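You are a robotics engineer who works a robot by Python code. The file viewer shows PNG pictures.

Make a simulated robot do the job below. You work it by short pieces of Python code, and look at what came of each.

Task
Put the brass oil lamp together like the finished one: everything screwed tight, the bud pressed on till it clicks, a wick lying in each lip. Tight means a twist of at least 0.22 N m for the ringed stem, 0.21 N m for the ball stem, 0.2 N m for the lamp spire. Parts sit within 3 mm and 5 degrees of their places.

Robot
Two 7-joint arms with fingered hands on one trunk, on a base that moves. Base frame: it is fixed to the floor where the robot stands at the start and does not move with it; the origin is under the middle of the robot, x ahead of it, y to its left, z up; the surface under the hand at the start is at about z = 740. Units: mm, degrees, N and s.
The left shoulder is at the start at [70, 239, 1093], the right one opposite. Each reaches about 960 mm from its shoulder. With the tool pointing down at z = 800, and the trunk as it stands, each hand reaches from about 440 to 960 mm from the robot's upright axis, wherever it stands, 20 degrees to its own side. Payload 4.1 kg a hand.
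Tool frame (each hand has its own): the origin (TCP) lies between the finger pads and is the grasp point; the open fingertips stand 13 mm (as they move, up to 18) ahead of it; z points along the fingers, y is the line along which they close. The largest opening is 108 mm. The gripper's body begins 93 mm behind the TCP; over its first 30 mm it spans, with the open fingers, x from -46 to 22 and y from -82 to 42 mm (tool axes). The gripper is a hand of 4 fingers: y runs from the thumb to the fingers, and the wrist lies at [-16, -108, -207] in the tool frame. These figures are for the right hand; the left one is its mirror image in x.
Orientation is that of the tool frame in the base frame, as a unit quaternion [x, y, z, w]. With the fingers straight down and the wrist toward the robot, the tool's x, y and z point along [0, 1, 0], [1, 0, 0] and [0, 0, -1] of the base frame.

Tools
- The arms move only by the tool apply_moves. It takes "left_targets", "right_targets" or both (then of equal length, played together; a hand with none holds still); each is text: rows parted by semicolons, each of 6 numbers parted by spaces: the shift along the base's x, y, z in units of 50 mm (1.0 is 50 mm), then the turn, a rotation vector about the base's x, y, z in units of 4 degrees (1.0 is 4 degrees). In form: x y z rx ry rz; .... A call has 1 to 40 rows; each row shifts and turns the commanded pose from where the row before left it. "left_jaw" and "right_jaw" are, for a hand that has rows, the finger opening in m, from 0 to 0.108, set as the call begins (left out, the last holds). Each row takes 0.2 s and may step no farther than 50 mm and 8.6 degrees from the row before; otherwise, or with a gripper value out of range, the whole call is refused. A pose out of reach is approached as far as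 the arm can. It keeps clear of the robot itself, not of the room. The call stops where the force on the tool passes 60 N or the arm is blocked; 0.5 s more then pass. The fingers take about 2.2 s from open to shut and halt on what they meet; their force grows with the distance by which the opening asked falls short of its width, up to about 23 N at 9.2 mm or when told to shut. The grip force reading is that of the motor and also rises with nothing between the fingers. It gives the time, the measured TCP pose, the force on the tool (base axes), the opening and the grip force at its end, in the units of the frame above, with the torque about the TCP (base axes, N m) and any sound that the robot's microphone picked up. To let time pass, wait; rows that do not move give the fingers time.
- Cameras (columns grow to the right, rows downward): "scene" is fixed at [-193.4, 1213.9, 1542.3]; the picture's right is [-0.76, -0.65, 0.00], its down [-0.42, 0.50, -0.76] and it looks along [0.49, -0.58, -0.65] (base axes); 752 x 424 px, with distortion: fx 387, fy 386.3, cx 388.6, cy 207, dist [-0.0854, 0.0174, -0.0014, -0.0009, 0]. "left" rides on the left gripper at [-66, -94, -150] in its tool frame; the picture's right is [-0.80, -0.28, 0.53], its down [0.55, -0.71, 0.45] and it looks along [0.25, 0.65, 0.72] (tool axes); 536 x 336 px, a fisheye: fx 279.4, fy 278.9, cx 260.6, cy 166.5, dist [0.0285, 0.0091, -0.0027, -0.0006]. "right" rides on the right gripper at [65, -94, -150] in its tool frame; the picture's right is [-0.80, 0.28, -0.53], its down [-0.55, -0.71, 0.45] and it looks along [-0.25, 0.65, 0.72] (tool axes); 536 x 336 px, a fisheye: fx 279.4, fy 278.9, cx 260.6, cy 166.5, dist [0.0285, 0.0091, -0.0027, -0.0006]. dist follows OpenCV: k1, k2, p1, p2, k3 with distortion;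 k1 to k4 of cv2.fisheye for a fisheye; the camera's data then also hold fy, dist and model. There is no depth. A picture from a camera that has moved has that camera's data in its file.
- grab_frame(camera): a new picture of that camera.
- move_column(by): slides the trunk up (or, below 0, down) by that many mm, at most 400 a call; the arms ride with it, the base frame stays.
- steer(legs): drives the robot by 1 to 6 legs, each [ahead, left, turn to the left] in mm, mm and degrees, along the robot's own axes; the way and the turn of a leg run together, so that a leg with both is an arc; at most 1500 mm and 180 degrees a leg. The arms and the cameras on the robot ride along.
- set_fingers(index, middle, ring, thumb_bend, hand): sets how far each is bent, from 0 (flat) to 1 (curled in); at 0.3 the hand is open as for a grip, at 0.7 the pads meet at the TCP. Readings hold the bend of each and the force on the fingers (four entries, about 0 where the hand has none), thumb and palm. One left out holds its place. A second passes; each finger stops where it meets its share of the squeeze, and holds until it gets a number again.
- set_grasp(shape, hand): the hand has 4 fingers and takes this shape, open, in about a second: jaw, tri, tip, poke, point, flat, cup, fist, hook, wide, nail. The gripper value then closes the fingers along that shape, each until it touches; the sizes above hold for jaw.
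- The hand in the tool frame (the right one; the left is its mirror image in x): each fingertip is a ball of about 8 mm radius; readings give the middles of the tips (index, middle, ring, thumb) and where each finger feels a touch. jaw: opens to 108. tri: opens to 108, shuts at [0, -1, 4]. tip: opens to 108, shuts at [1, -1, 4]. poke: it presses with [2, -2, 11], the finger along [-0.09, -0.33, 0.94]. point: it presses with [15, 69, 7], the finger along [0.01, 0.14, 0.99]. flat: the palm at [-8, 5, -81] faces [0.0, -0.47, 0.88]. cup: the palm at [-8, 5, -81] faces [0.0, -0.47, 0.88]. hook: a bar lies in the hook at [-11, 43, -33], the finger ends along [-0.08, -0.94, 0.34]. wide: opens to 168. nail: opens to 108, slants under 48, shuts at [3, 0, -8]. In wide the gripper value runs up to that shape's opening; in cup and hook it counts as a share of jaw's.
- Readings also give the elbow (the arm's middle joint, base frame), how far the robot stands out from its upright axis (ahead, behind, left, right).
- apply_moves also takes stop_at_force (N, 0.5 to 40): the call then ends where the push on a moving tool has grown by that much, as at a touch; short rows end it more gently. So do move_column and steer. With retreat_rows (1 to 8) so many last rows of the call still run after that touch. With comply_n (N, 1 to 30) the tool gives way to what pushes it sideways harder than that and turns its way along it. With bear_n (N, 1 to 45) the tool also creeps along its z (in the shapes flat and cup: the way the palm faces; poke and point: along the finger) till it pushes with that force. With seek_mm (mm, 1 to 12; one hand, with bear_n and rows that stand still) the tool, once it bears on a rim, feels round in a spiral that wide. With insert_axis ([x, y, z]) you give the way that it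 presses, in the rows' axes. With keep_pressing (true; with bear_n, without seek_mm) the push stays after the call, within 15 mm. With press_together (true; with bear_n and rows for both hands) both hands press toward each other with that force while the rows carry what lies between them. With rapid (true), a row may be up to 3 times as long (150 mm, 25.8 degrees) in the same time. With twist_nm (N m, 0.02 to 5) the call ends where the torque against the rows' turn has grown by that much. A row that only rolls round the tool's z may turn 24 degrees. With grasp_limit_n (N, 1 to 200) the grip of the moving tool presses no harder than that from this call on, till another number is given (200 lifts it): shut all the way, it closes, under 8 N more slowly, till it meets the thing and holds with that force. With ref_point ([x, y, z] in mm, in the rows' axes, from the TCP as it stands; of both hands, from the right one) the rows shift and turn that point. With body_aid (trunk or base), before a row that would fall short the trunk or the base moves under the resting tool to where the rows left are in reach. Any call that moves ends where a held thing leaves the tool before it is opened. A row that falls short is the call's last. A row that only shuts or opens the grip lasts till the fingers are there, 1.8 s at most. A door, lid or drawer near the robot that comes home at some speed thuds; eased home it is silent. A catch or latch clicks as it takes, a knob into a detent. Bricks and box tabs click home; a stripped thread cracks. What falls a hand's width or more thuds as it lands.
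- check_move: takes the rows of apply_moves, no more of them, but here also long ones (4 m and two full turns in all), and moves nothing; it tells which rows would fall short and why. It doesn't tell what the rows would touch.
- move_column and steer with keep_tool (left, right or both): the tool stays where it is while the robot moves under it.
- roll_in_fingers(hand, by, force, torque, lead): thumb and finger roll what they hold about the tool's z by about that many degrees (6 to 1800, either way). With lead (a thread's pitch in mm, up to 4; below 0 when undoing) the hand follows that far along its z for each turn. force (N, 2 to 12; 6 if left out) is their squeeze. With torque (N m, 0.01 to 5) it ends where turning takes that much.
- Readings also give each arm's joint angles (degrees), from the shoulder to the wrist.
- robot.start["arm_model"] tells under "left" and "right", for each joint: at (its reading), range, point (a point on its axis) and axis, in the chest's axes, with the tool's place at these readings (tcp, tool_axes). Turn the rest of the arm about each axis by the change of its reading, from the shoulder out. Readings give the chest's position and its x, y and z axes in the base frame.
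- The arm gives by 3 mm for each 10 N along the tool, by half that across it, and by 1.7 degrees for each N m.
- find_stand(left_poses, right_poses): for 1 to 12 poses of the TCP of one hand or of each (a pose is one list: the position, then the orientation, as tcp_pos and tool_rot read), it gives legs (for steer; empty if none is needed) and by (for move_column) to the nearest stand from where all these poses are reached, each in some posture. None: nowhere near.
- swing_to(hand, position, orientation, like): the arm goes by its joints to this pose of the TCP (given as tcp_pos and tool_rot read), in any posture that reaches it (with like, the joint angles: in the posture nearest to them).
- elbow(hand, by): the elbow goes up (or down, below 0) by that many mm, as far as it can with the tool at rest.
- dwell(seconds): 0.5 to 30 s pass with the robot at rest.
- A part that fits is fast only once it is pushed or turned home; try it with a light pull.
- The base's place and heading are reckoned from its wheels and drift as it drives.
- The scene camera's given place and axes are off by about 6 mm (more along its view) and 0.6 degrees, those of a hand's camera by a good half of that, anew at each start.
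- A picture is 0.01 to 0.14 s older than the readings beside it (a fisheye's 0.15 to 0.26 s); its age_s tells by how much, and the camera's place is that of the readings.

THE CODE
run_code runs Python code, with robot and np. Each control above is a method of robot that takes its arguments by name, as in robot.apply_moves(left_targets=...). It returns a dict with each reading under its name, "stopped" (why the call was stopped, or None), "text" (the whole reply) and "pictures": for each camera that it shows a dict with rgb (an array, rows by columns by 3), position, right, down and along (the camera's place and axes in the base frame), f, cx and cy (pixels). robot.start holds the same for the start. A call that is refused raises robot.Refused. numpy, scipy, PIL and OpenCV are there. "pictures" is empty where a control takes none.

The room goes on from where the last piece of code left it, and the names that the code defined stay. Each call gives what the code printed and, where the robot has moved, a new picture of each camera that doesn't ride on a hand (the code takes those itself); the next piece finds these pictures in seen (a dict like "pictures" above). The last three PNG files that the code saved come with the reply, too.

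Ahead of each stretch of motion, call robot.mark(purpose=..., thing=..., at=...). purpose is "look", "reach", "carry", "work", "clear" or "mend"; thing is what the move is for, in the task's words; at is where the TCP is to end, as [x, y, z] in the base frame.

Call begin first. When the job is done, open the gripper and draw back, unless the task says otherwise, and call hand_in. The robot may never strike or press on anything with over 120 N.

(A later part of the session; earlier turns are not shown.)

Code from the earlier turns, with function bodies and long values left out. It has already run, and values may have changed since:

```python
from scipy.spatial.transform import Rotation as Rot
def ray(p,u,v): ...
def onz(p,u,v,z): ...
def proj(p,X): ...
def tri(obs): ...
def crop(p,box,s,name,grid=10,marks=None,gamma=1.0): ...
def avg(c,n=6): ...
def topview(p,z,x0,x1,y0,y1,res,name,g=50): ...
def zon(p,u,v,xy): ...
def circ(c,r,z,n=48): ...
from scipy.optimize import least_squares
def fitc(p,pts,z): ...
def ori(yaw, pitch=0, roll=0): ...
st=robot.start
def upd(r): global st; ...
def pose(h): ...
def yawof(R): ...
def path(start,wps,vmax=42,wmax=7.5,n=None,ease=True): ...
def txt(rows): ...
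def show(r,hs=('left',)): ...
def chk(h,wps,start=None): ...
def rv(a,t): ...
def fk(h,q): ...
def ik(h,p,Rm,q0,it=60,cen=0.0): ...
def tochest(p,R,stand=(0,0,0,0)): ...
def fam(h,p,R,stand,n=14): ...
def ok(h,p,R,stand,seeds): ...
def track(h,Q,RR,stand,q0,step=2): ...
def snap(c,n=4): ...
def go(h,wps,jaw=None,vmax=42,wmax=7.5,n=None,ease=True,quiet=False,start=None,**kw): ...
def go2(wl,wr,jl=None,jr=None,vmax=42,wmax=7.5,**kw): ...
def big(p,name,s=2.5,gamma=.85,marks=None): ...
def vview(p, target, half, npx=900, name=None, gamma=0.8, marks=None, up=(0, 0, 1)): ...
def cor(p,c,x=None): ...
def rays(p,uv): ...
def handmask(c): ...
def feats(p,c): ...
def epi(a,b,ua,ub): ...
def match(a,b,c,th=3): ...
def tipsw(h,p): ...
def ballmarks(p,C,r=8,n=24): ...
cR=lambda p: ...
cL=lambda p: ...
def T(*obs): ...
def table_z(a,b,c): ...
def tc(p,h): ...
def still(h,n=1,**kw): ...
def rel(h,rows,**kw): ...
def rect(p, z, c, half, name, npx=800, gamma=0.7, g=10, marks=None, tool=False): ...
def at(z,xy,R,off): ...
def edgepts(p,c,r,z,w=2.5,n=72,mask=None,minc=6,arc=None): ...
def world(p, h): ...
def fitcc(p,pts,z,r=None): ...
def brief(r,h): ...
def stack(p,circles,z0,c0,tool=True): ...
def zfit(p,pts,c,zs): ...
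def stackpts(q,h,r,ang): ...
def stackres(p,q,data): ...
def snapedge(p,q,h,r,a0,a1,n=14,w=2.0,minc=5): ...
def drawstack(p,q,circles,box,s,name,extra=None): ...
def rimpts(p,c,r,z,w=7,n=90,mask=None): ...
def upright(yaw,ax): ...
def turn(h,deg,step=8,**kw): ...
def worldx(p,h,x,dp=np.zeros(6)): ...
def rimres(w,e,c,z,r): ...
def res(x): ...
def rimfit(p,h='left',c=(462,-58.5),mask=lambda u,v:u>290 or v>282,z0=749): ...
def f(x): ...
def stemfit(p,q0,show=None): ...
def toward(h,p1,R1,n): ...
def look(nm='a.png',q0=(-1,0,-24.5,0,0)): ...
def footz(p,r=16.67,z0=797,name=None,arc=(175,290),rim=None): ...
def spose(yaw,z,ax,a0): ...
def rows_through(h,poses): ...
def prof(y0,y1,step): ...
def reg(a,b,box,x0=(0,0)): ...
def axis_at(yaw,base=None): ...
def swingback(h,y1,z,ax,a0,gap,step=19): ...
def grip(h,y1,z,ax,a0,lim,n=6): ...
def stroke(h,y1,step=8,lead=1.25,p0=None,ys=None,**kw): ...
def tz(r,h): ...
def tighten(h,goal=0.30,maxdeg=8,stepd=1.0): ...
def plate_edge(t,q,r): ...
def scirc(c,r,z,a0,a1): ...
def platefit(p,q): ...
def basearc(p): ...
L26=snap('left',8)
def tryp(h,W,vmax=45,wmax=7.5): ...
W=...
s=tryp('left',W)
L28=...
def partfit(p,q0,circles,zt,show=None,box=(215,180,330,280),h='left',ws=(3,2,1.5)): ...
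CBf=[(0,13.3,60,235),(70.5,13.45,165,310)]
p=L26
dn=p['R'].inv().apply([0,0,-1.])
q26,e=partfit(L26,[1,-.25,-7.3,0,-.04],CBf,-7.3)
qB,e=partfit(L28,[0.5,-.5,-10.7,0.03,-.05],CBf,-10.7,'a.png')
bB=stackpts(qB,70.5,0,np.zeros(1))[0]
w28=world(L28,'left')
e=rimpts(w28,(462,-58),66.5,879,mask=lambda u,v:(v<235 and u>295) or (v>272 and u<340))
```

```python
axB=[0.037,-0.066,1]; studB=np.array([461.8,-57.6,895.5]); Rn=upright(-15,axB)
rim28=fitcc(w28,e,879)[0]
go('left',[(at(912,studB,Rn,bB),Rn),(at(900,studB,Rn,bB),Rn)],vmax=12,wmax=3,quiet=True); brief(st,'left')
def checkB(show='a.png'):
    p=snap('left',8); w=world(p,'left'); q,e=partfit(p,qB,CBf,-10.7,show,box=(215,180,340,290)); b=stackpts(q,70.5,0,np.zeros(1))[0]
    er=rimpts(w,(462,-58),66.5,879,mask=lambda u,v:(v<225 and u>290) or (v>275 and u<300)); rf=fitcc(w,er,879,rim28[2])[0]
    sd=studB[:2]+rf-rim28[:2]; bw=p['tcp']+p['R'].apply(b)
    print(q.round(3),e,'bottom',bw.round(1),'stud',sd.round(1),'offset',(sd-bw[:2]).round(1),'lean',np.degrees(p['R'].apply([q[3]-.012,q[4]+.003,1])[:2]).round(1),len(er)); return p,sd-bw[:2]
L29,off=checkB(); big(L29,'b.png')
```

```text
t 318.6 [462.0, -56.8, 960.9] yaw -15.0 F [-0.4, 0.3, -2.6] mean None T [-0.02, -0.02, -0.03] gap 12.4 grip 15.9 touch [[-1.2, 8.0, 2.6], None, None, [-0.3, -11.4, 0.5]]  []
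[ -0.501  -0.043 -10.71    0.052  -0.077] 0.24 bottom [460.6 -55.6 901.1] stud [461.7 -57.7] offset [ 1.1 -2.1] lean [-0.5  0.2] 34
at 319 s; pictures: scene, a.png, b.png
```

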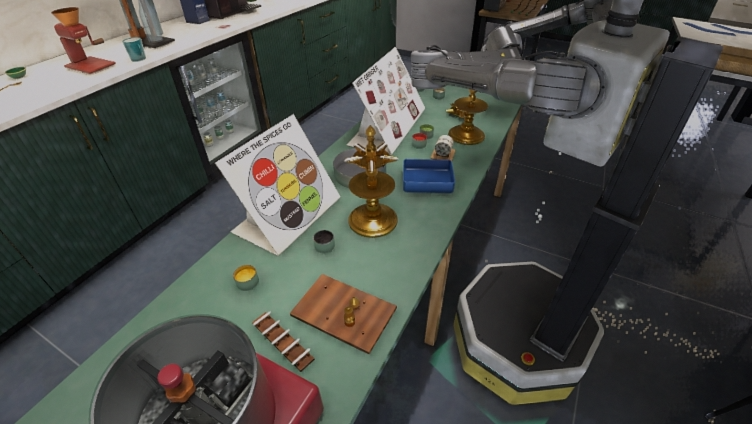

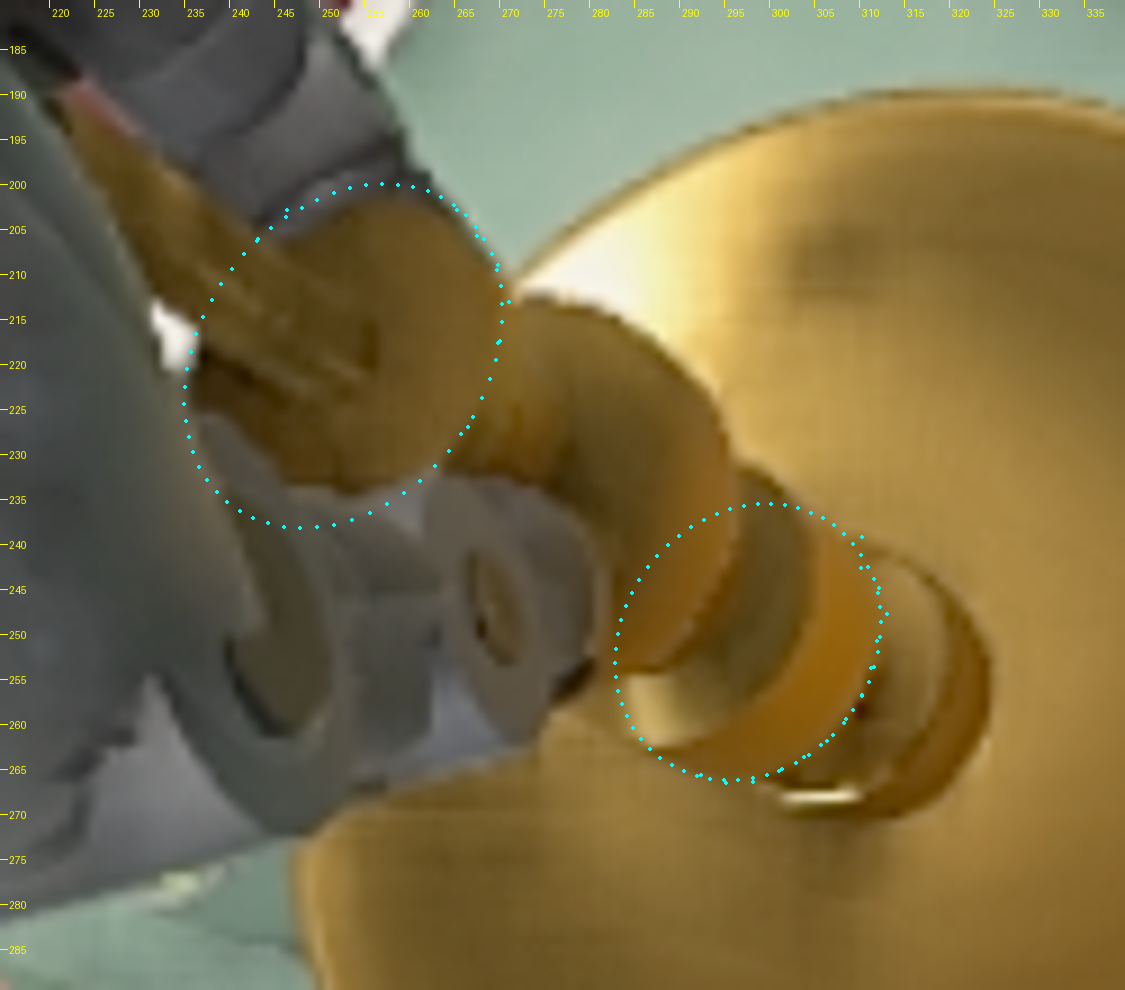

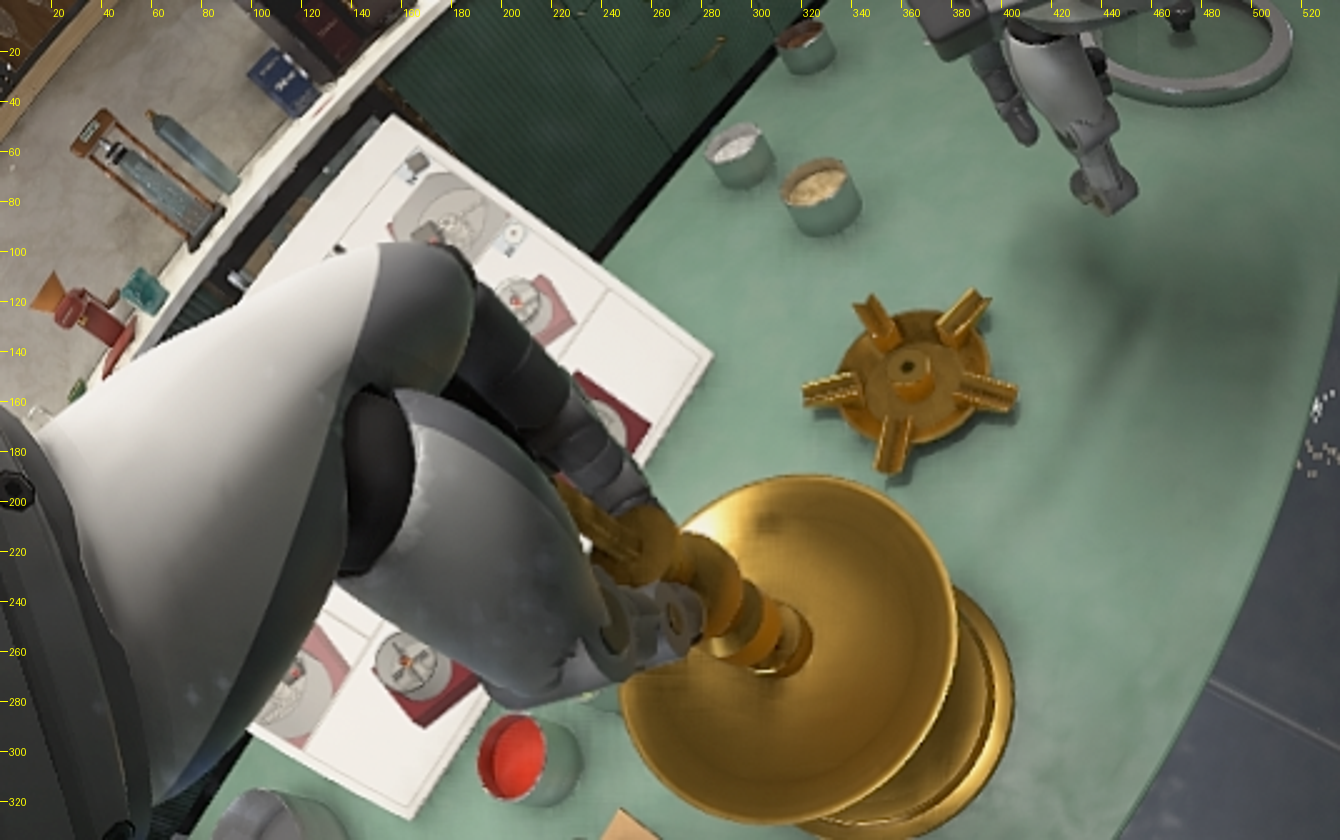

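```python
p,off=checkB('a.png')
from PIL import Image
Image.fromarray(p['rgb'].astype('uint8')).resize((1072,672),Image.LANCZOS).save('b.png')
print(pose('left')[0], st['text'])
```

```text
[ -0.515  -0.027 -10.712   0.049  -0.076] 0.22 bottom [460.6 -55.8 901.1] stud [461.7 -57.6] offset [ 1.1 -1.9] lean [-0.6  0.1] 34
[462.  -56.8 960.9] clock: 318.6
left_tcp_pos: [462.0, -56.8, 960.9]
left_tool_rot: [0.793, 0.608, 0.004, 0.037]
left_contact_force: [-0.4, 0.3, -2.6]
left_torque: [-0.02, -0.02, -0.03]
left_finger_gap: 12.4
left_grasp_force: 15.9
left_shape: tip
left_bend: [0.67, 1.0, 1.0, 0.63]
left_finger forces: [14.5, 0.2, 0.0, 0.1, 14.7, 0.1]
left_fingertips: [[-1.8, 10.9, 4.4], [8.7, -2.3, -63.7], [27.3, -4.4, -70.7], [0.1, -16.8, 2.9]]
left_touch: [[-1.2, 8.0, 2.6], -, -, [-0.3, -11.4, 0.5]]
left_joint angles: [81.2, 7.7, -80.9, 104.0, 36.9, -89.9, 99.0]
left_elbow: [396.4, 340.4, 1148.7]
right_tcp_pos: [543.9, -323.2, 848.9]
right_tool_rot: [0.843, 0.537, 0.0, -0.001]
right_contact_force: [-0.3, -0.2, -0.3]
right_torque: [-0.02, -0.02, -0.04]
right_finger_gap: 43.2
right_grasp_force: 0.0
right_shape: nail
right_bend: [0.61, 0.93, 0.95, 0.31]
right_finger forces: [0.0, 0.0, 0.1, 0.1, 0.0, 0.0]
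right_fingertips: [[1.4, 29.2, -7.8], [-9.2, -3.7, -51.1], [-27.1, -7.8, -60.5], [-0.9, -30.0, -8.1]]
right_joint angles: [57.4, 83.9, -78.2, 92.8, -125.0, 44.2, -111.6]
right_elbow: [174.6, -408.5, 1230.2]
left joints allow a turn about the tool's z of: [180.0, -90.0]
trunk travel left (down, up): [-715.0, 225.0]
robot x, y, heading: [-59.9, 182.9, -0.1]
stands out: [677.0, 289.0, 309.0, 663.0]
chest position: [-60.2, 177.4, 1208.8]
chest axes: [[1.0, -0.0041, -0.0042], [0.0041, 1.0, 0.0029], [0.0042, -0.0029, 1.0]]
at 319 s; pictures: a.png, b.png
```

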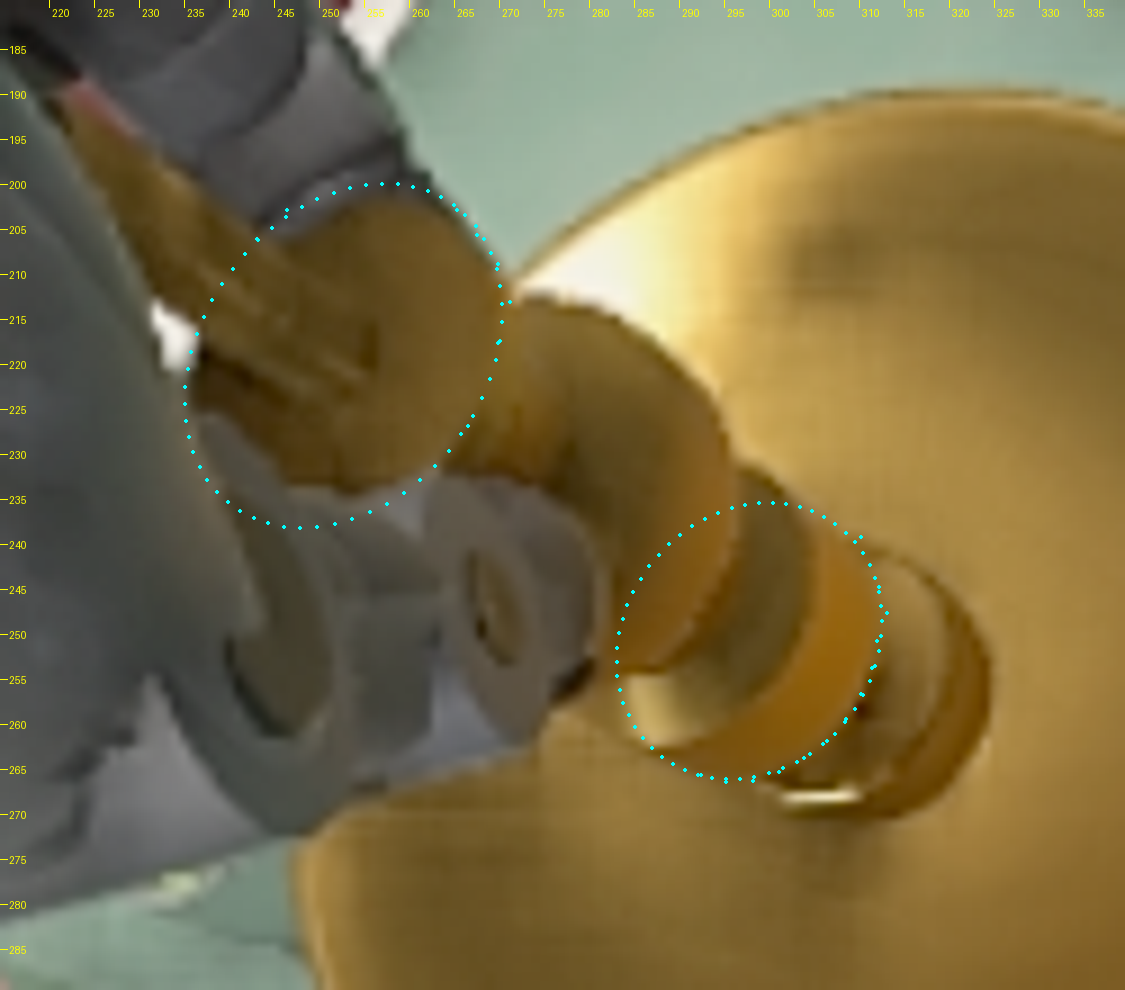

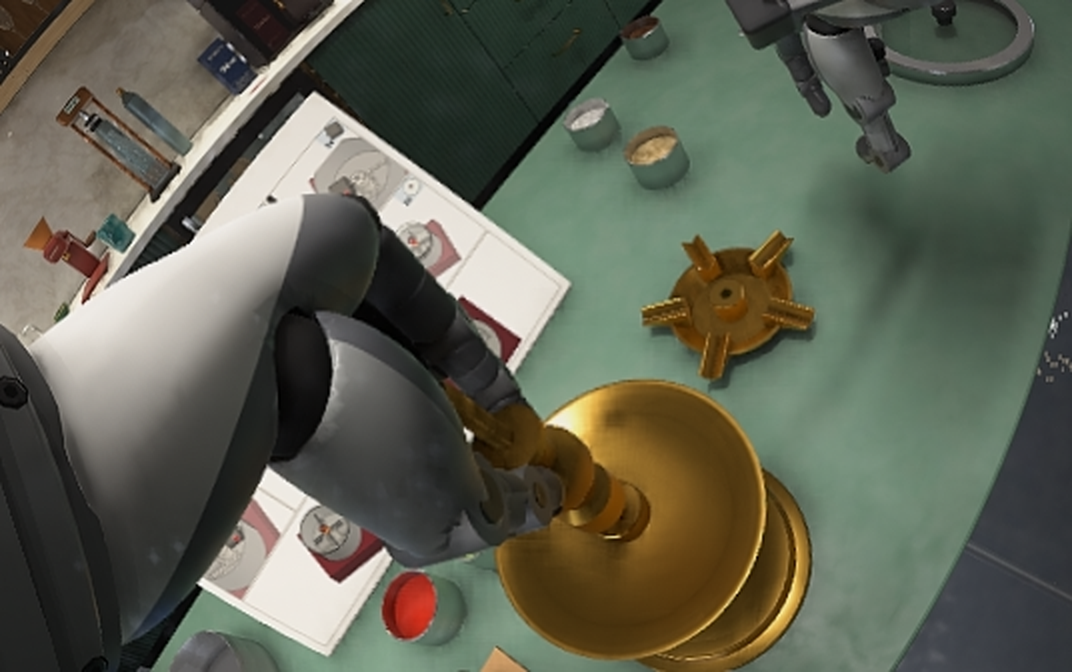

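```python
robot.mark(purpose='carry',thing='ball stem',at=[463.1,-58.8,948])
r=rel('left',[(0.6,-1.0,-1),(0.5,-1.0,-1.5),(0,0,-2),(0,0,-2),(0,0,-2),(0,0,-2),(0,0,-2),(0,0,-2),(0,0,-1.5)],stop_at_force=3); brief(r,'left')
p,off=checkB('a.png')
```

```text
t 320.9 [463.2, -59.0, 949.4] yaw -15.0 F [0.3, -0.6, -1.8] mean None T [-0.01, -0.03, -0.02] gap 12.4 grip 16.1 touch [[-1.2, 7.8, 2.4], None, None, [0.3, -10.1, 0.9]] stopped in row 9 (left hand): the force on the tool changed by as much as was asked; the commanded pose now lies on the row's line, as far along as the tool got []
[ -0.201  -0.48  -10.694   0.044  -0.072] 0.26 bottom [461.6 -57.9 889.5] stud [461.4 -58.1] offset [-0.2 -0.2] lean [-0.5 -0.2] 32
at 321 s; pictures: scene, a.png
```

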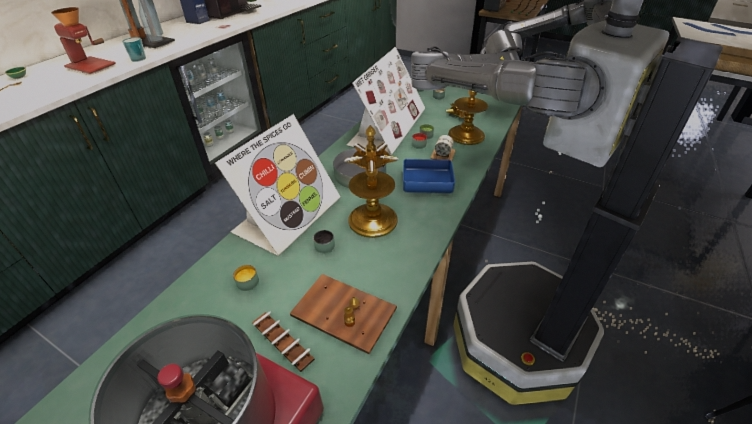

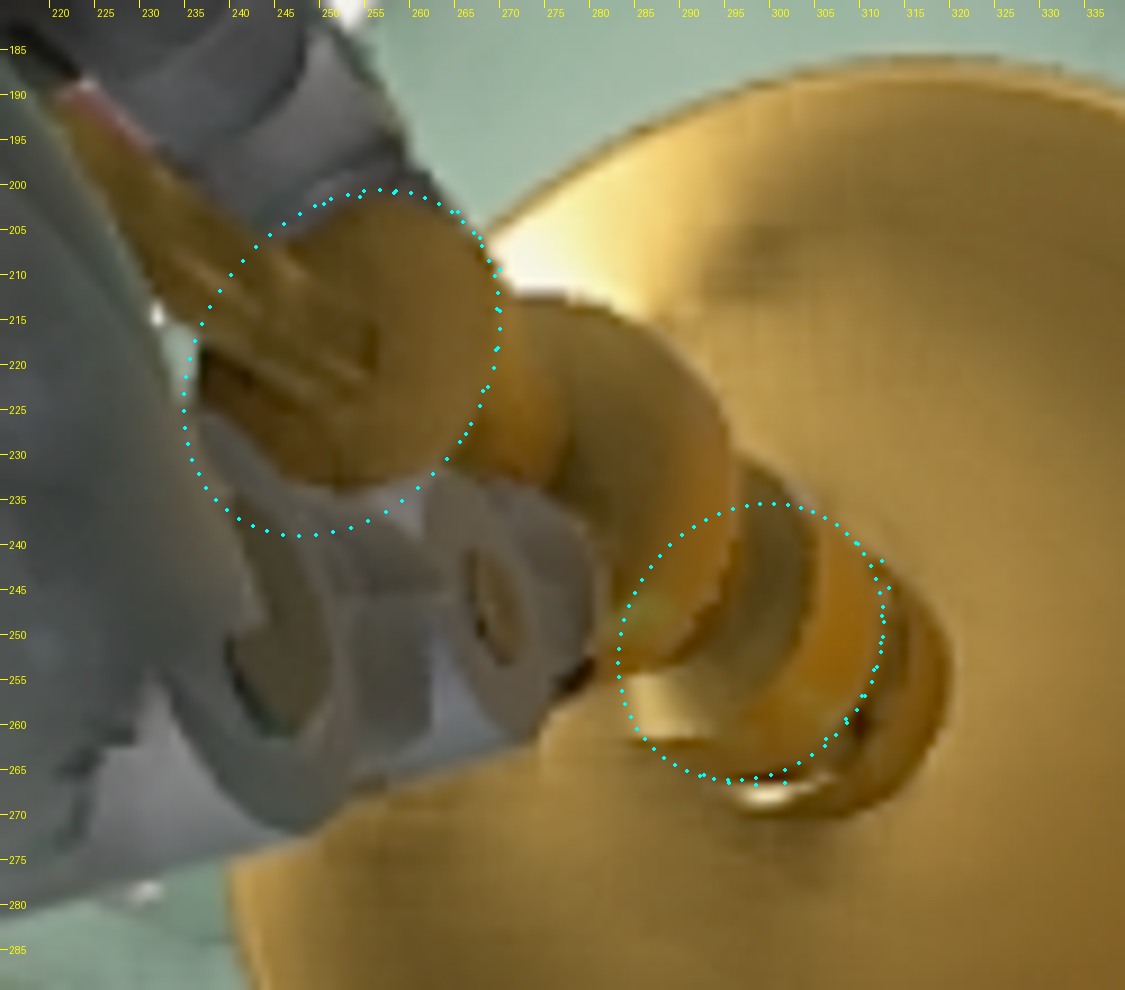

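```python
robot.mark(purpose='work',thing='ball stem',at=[463,-58.5,948])
r=rel('left',[(0,0,-0.8),(0,0,-0.5),(0,0,0),(0,0,0)]); brief(r,'left')
r=stroke('left',-140,twist_nm=0.15)
p=snap('left',6); q,e=partfit(p,qB,CBf,-10.7,'a.png',box=(215,180,340,290)); b=stackpts(q,70.5,0,np.zeros(1))[0]
print(q.round(3),e,(p['tcp']+p['R'].apply(b)).round(1),np.degrees(p['R'].apply([q[3]-.012,q[4]+.003,1])[:2]).round(1))
```

```text
t 322.2 [464.4, -57.5, 948.9] yaw -14.8 F [0.8, 4.8, 1.2] mean [0.54, 1.97, 1.6] T [0.03, -0.03, 0.02] gap 13.3 grip 15.2 touch [[-5.6, 7.3, 3.5], None, None, [-0.6, -11.3, 1.4]]  []
t 326.3 [462.2, -61.2, 948.9] yaw -140.0 F [-5.3, 7.9, 0.7] mean None T [0.08, 0.03, 0.04] gap 13.4 grip 16.7 touch [[-1.4, 8.6, 2.1], None, None, [-0.5, -11.8, 2.0]]  []
   q [85.8, 2.0, -66.0, 59.9, 117.4, -79.2, -69.4] [386.1, 294.7, 1178.0] axis torque 0.015
[ -0.288  -0.601 -10.699   0.037  -0.081] 0.17 [463.7 -59.9 889. ] [-0.3  0.9]
at 326 s; pictures: scene, a.png
```

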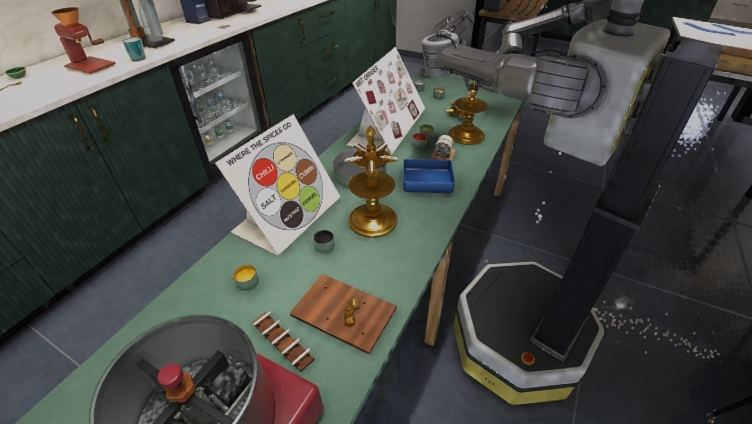

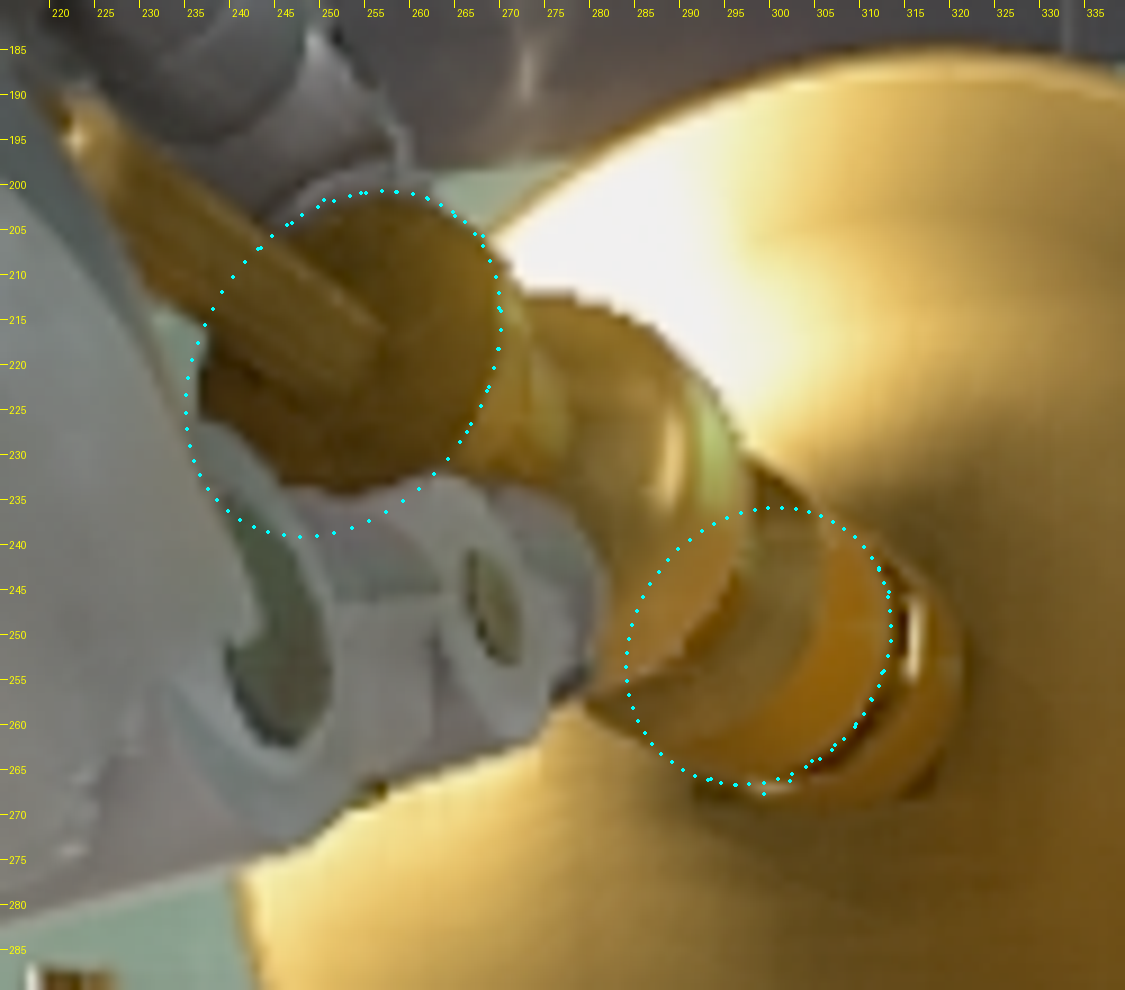

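```python
print(st["left joints allow a turn about the tool's z of"])
r=rel('left',[(-0.7,1.1,0),(0,0,0),(0,0,0)]); brief(r,'left')
LB0=snap('left',6)
r=upd(robot.roll_in_fingers(hand='left',by=450,force=8,torque=0.1,lead=1.25)); print(r['text'])
p=snap('left',6); LB1=p
a=np.concatenate([LB0['rgb'][170:300,205:345],p['rgb'][170:300,205:345]],1)
Image.fromarray(a.astype('uint8')).resize((a.shape[1]*5,a.shape[0]*5),Image.BICUBIC).save('a.png')
```

```text
[20.0, -210.0]
t 327.1 [462.1, -61.0, 949.0] yaw -140.0 F [-2.9, 6.3, -2.7] mean [-3.46, 6.43, -0.22] T [0.01, -0.01, 0.03] gap 13.4 grip 16.2 touch [[-1.4, 7.6, 2.0], None, None, [0.4, -11.8, 1.7]]  []
clock: 399.2
left_tcp_pos: [461.4, -57.3, 948.2]
left_tool_rot: [0.905, -0.422, -0.038, 0.034]
left_contact_force: [1.2, -0.8, -0.3]
left_mean force: [2.1, -0.83, 1.0]
left_torque: [0.03, -0.01, 0.01]
left_finger_gap: 44.0
left_grasp_force: 0.0
left_shape: tip
left_bend: [0.53, 0.9, 0.95, 0.53]
left_finger forces: [0.0, 1.4, 0.0, 0.1, 0.0, 0.1]
left_fingertips: [[-0.3, 29.1, 4.2], [10.4, -4.5, -45.1], [27.2, -7.2, -60.7], [2.2, -30.4, 2.6]]
left_touch: [-, [4.0, 1.8, -36.7], -, -]
left_joint angles: [77.0, -1.1, -51.5, 62.2, 102.2, -88.4, -65.7]
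left_elbow: [376.3, 294.3, 1125.4]
right_tcp_pos: [545.5, -323.5, 848.1]
right_tool_rot: [0.843, 0.537, 0.0, -0.001]
right_contact_force: [-0.3, 0.9, -0.2]
right_mean force: [0.13, 0.01, 0.01]
right_torque: [0.01, 0.02, -0.01]
right_finger_gap: 43.2
right_grasp_force: 0.3
right_shape: nail
right_bend: [0.61, 0.93, 0.95, 0.31]
right_finger forces: [0.0, 0.0, 0.0, 0.0, 0.1, 0.1]
right_fingertips: [[1.4, 29.2, -7.8], [-9.2, -3.7, -51.1], [-27.1, -7.8, -60.5], [-0.9, -30.0, -8.1]]
right_joint angles: [57.3, 83.8, -78.2, 92.7, -125.3, 44.1, -111.4]
right_elbow: [178.4, -407.4, 1231.8]
trunk travel left (down, up): [-716.0, 224.0]
robot x, y, heading: [-59.9, 182.9, -0.1]
stands out: [698.0, 289.0, 315.0, 663.0]
chest position: [-60.1, 176.9, 1210.7]
chest axes: [[1.0, -0.0041, -0.0044], [0.0041, 1.0, 0.0029], [0.0044, -0.0029, 1.0]]
fingers rolled: 361.0
strokes: 7
at 399 s; pictures: scene, a.png
```

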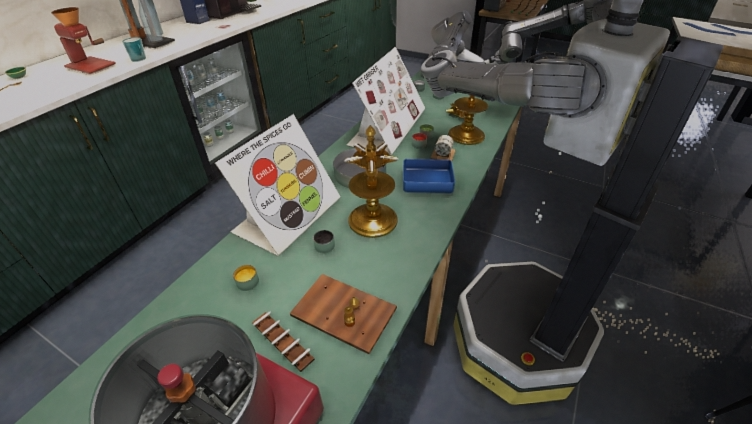

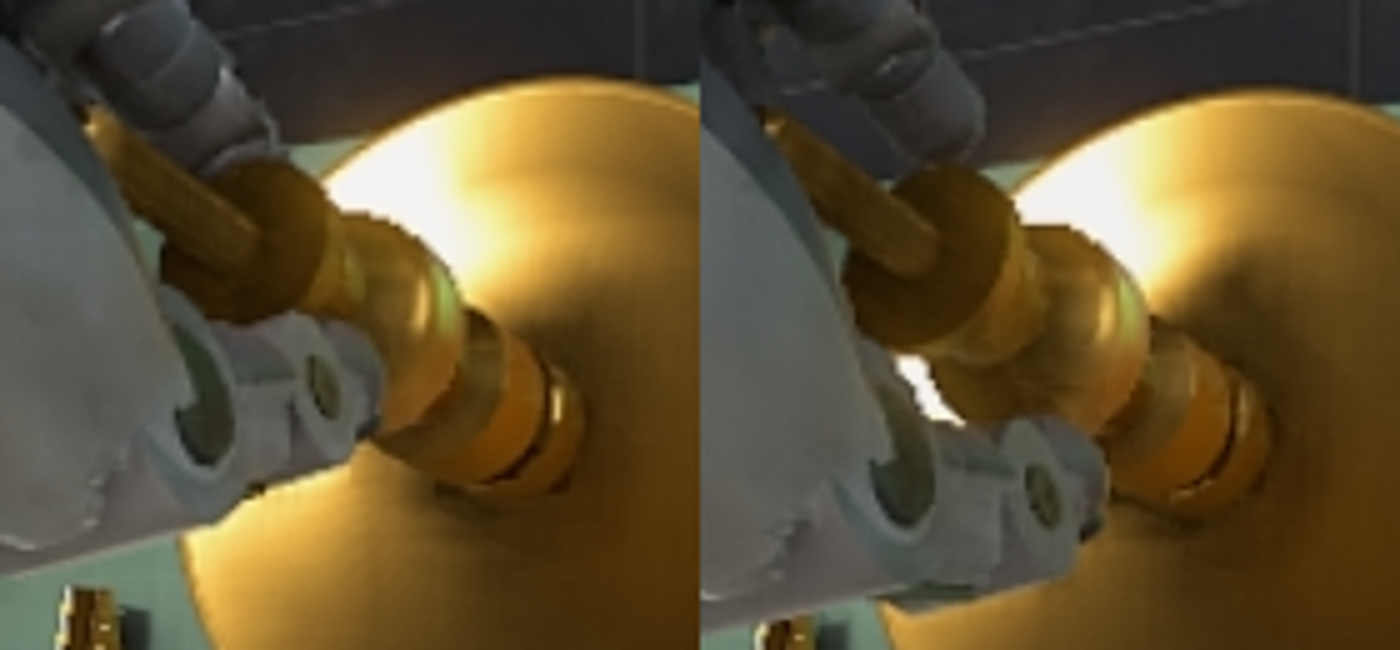

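```python
print(CBf,qB)
p=LB1
q0=np.array([1.0,-2.5,-10.2,0.04,-0.075])
q,e=partfit(p,q0,CBf,-10.2,'a.png',box=(215,180,340,290),ws=(5,3,2,1.5)); b=stackpts(q,70.5,0,np.zeros(1))[0]; t=stackpts(q,0,0,np.zeros(1))[0]
print(q.round(3),e,(p['tcp']+p['R'].apply(b)).round(1),(p['tcp']+p['R'].apply(t)).round(1),np.degrees(p['R'].apply([q[3]-.012,q[4]+.003,1])[:2]).round(1))
print(axis_at(-140))
```

```text
[(0, 13.3, 60, 235), (70.5, 13.45, 165, 310)] [ -0.04602759  -0.44379771 -10.67389087   0.0490866   -0.06902354]
[  2.45    0.127 -10.198   0.038  -0.124] 0.34 [465.4 -57.5 887.8] [463.9 -59.  958.3] [0.7 1.6]
[463.704 -58.7  ]
at 399 s; pictures: a.png
```

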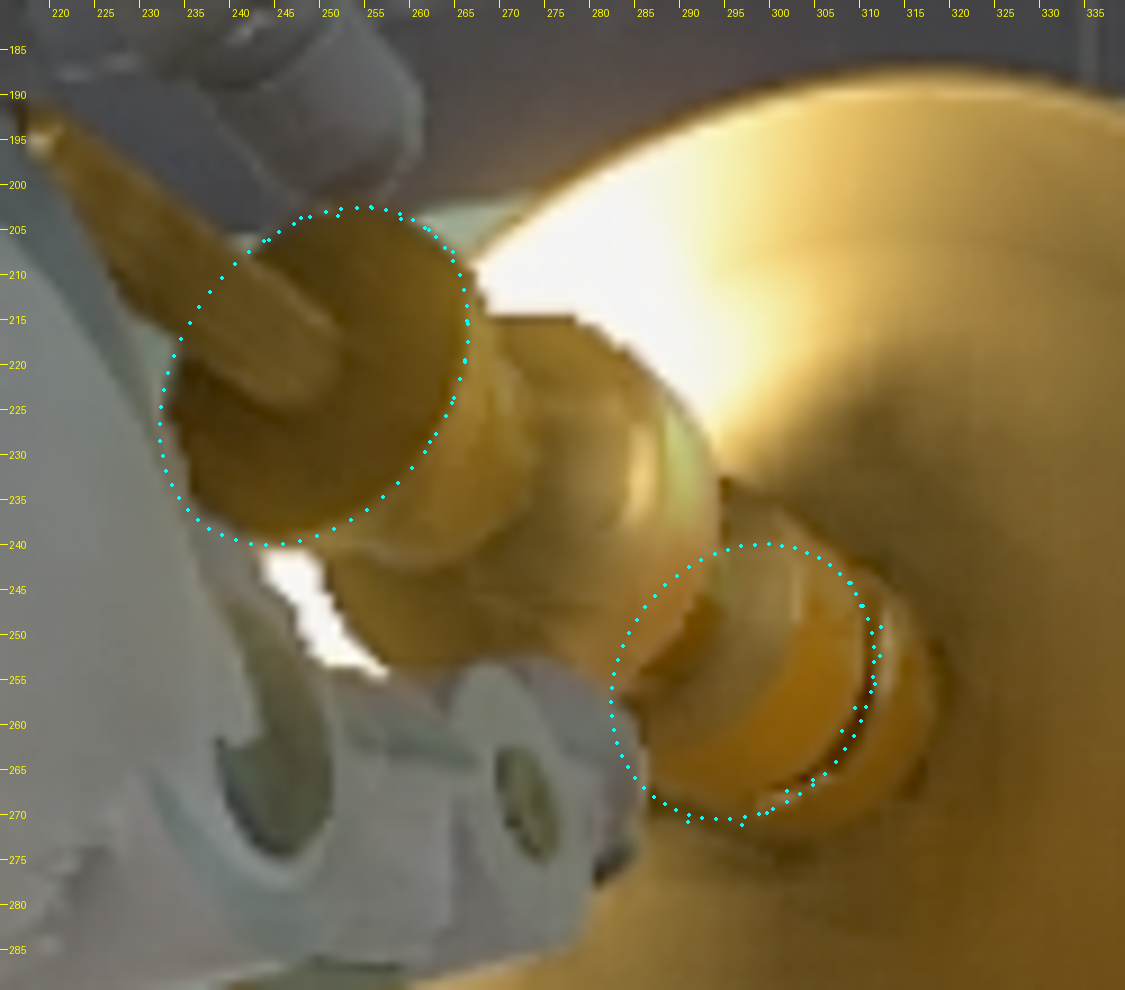

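```python
def swingback2(h,y1,z,ax,a0,gap,pre=3,step=19):
    if pre: r=still(h,pre,**{h+'_jaw':gap})
    p,R=pose(h); y0=yawof(R); ys=prof(y0,y1,step); P0,R0_=spose(y0,z,ax,a0); dp=p-P0; dR=(R*R0_.inv()).as_rotvec(); ps=[]
    for i,y in enumerate(ys):
        k=max(0,1-(i+1)/3); P,Rr=spose(y,z,ax,a0); ps.append((P+k*dp,Rot.from_rotvec(k*dR)*Rr))
    r=rel(h,rows_through(h,ps),rapid=True); brief(r,h); return r
axF=[0,-0.04,1]; aF=(0.3,-1,0); zF=956.5
robot.mark(purpose='work',thing='ball stem',at=[461.5,-58.5,zF])
swingback2('left',40,zF,axF,aF,0.04,pre=0)
p=snap('left',6)
q,e=partfit(p,[0.3,-1,-1.8,0.01,-0.04],CBf,-1.8,'a.png',box=(215,180,340,290),ws=(5,3,2,1.5)); b=stackpts(q,70.5,0,np.zeros(1))[0]; t=stackpts(q,0,0,np.zeros(1))[0]
print(q.round(3),e,(p['tcp']+p['R'].apply(b)).round(1),(p['tcp']+p['R'].apply(t)).round(1))
```

```text
t 402.1 [462.0, -58.8, 956.3] yaw 39.7 F [-0.7, 2.3, -0.4] mean None T [-0.1, -0.03, -0.02] gap 43.8 grip 0.0 touch [None, [3.5, 2.6, -33.4], None, None]  []
[ 1.275e+00  1.093e+00 -1.797e+00  1.000e-03 -4.400e-02] 0.26 [461.6 -57.3 887.6] [462.  -57.2 958.1]
at 402 s; pictures: scene, a.png
```

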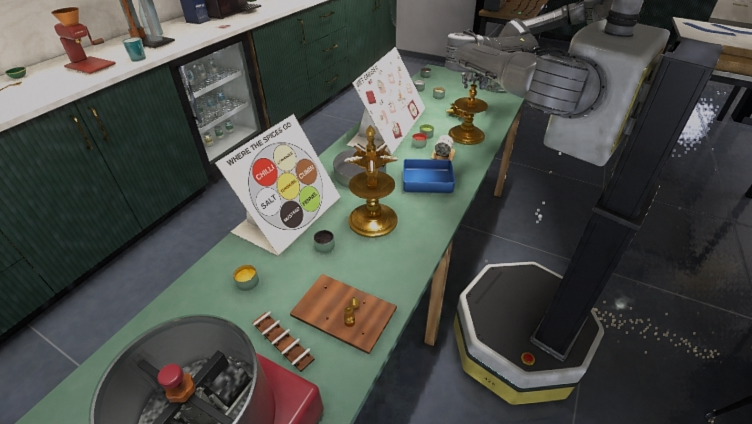

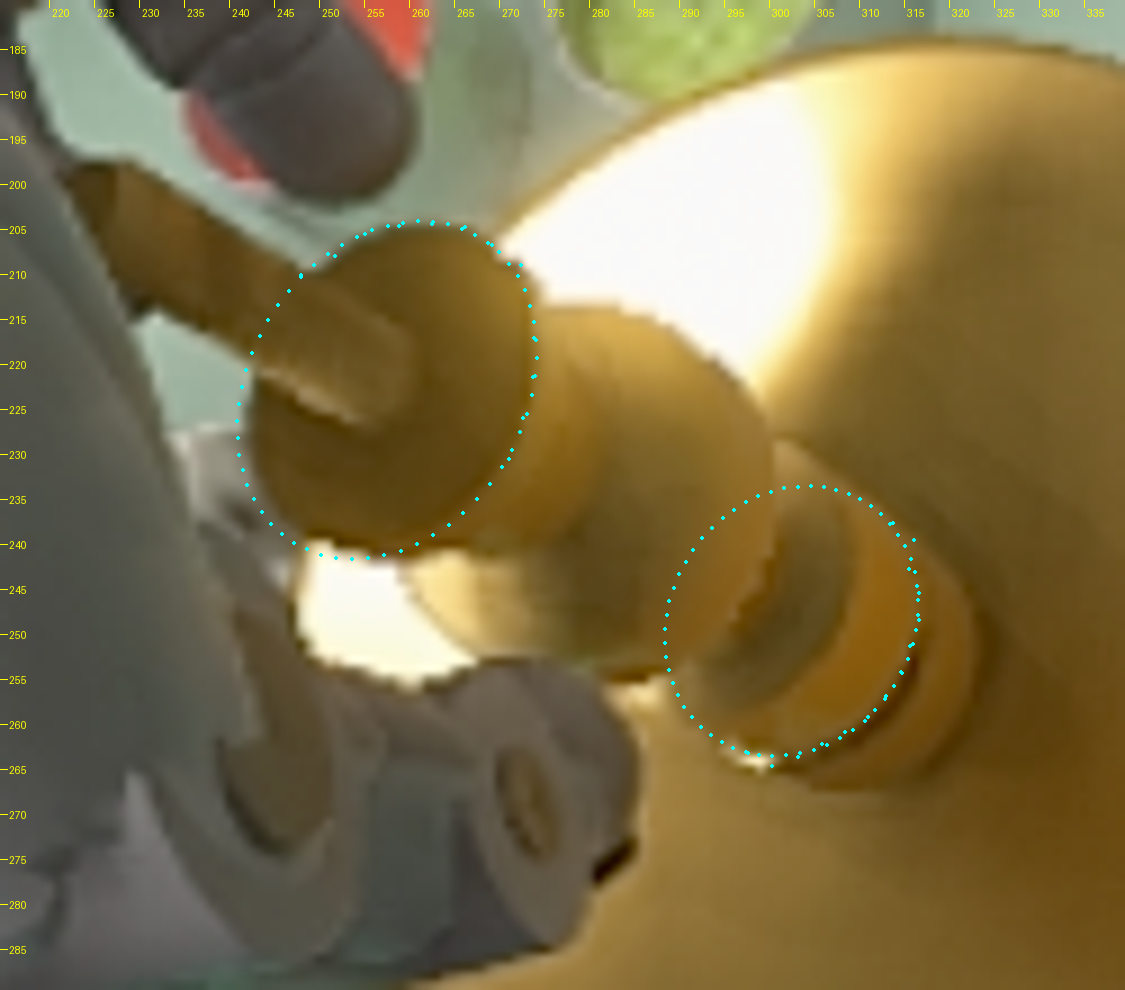

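```python
def axis_at(yaw,base=None):
    k=np.clip((-yaw-20)/125,0,1); k2=np.clip((40-yaw)/180,0,1)
    return np.array([461.8+1.5*k,-57.4-1.3*k2])
r=rel('left',[(0.5,1.0,0),(0.4,0.9,0)]+[(0,0,0)]*4,left_jaw=0.0,grasp_limit_n=12); brief(r,'left'); print(r['left_bend'],r['left_finger forces'])
r=stroke('left',-140,twist_nm=0.13); print(r['left_bend'],r['left_finger forces'])
```

```text
t 403.8 [462.7, -57.2, 954.6] yaw 39.7 F [0.4, 3.7, -0.9] mean [-0.19, 0.78, 0.03] T [-0.01, 0.02, 0.01] gap 21.0 grip 10.7 touch [[-0.4, 11.5, 0.4], [2.5, 1.0, -36.9], None, [-0.1, -15.3, 0.4]]  []
[0.64, 0.95, 0.98, 0.6] [8.3, 1.0, 0.1, 0.0, 6.9, 0.0]
t 409.3 [461.1, -60.8, 954.0] yaw -140.2 F [2.8, -3.9, -2.3] mean None T [0.05, 0.01, 0.03] gap 19.0 grip 11.6 touch [[0.4, 11.7, 0.9], [2.8, -0.5, -38.6], None, [-0.4, -14.8, 0.2]]  []
   q [89.6, 5.5, -72.7, 65.1, 123.0, -72.3, -70.3] [396.6, 307.5, 1206.5] axis torque 0.044
[0.65, 1.0, 1.0, 0.61] [11.2, 2.1, 0.1, 0.1, 10.1, 0.0]
at 409 s; pictures: scene
```

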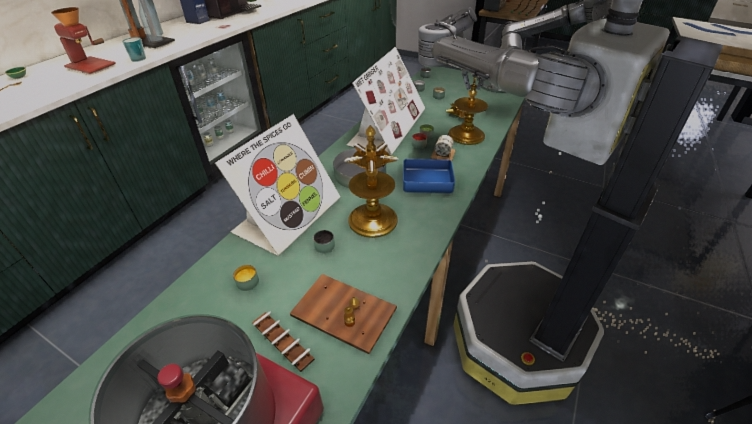

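```python
robot.mark(purpose='work',thing='ball stem',at=[461.5,-58.5,952])
zF=956.0; tot=666
for i in range(4):
    zF-=0.62
    swingback2('left',40,zF,axF,aF,0.033,pre=3)
    grip('left',40,zF,axF,aF,12,n=5)
    r=stroke('left',-140,twist_nm=0.13); tot+=40-yawof(pose('left')[1])
    print('total',tot)
    if r['stopped'] or np.linalg.norm(r['left_contact_force'])>14: break
p=snap('left',6); crop(p,(205,170,345,300),7,'a.png')
```

```text
t 415.0 [463.7, -56.2, 956.4] yaw 40.5 F [0.3, 0.2, 0.0] mean None T [0.02, 0.0, -0.02] gap 33.8 grip 0.1 touch None  []
t 416.9 [463.5, -57.1, 955.4] yaw 40.5 F [-0.2, 3.6, 0.2] mean [-0.22, 3.09, 0.16] T [-0.02, 0.02, 0.01] gap 22.5 grip 11.9 touch [[-2.3, 11.3, 2.7], [2.7, -0.3, -35.9], None, [0.2, -14.9, 1.3]]  []
t 422.4 [460.5, -60.1, 955.5] yaw -140.3 F [0.6, -1.6, 0.0] mean None T [0.03, 0.01, 0.06] gap 20.6 grip 4.7 touch [[-1.1, 10.9, 2.5], None, None, [1.1, -14.6, 3.3]]  []
   q [113.1, 0.0, -136.5, 58.6, 20.2, 62.2, 59.7] [366.8, 245.6, 1313.5] axis torque 0.065
total 846.3149474001511
t 427.2 [460.6, -58.1, 953.7] yaw 40.1 F [-0.5, 1.2, -1.0] mean None T [-0.02, 0.02, 0.02] gap 32.8 grip 0.0 touch [None, [1.8, 2.4, -33.7], None, None]  []
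t 428.7 [463.6, -57.0, 953.1] yaw 40.2 F [-4.2, 1.7, -0.3] mean [-2.31, 1.87, -0.27] T [-0.1, -0.02, 0.02] gap 17.2 grip 12.0 touch [[-1.7, 11.4, 0.6], [2.3, 0.4, -38.1], None, [1.2, -14.6, -0.9]]  []
t 434.2 [462.0, -60.0, 952.0] yaw -140.1 F [-0.7, 0.2, -3.6] mean None T [-0.01, 0.0, 0.04] gap 16.7 grip 12.3 touch [[-0.7, 12.6, 0.8], None, None, [0.4, -13.4, -0.1]]  []
   q [110.3, 0.8, -133.1, 56.0, 15.3, 63.3, 62.5] [371.0, 253.5, 1298.9] axis torque 0.039
total 1026.3724943500881
t 438.8 [464.0, -58.2, 953.0] yaw 40.1 F [-0.6, 0.9, -0.1] mean None T [-0.03, 0.03, -0.02] gap 30.8 grip 0.0 touch [None, [2.7, 3.2, -33.8], None, None]  []
t 441.1 [462.6, -57.6, 951.4] yaw 39.9 F [0.2, -3.0, -0.2] mean [-0.24, -0.88, 0.16] T [-0.02, 0.03, -0.04] gap 18.0 grip 5.6 touch [[-1.1, 12.4, -0.1], None, None, [0.0, -14.6, -1.1]]  []
t 446.5 [462.6, -59.2, 951.9] yaw -140.2 F [2.8, -8.4, -1.5] mean None T [0.11, 0.05, 0.0] gap 17.0 grip 12.4 touch [[-0.2, 13.1, 0.1], [3.6, 2.2, -39.0], None, [0.0, -13.6, -1.0]]  []
   q [110.8, 0.7, -133.9, 56.6, 16.0, 63.0, 61.9] [369.0, 250.7, 1303.2] axis torque 0.007
total 1206.5765922137703
t 451.6 [462.5, -56.8, 955.7] yaw 40.5 F [0.1, 0.7, 0.1] mean None T [-0.01, 0.01, 0.02] gap 33.9 grip 0.2 touch None  []
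t 453.7 [461.1, -56.6, 955.2] yaw 40.3 F [-1.3, -0.6, 0.3] mean [-0.99, -0.7, -0.01] T [0.0, -0.04, 0.0] gap 18.7 grip 12.2 touch [[-0.7, 11.2, 3.3], None, None, [-0.8, -14.0, 1.5]]  []
t 459.2 [464.3, -59.7, 953.4] yaw -140.1 F [-0.6, -4.4, -0.3] mean None T [0.02, -0.02, 0.04] gap 18.9 grip 12.3 touch [[-1.0, 13.4, 3.2], None, None, [0.0, -11.9, 2.1]]  []
   q [110.4, 0.2, -134.6, 55.4, 17.2, 63.8, 61.4] [370.7, 250.0, 1301.4] axis torque 0.035
total 1386.6319194007785
at 459 s; pictures: scene, a.png
```

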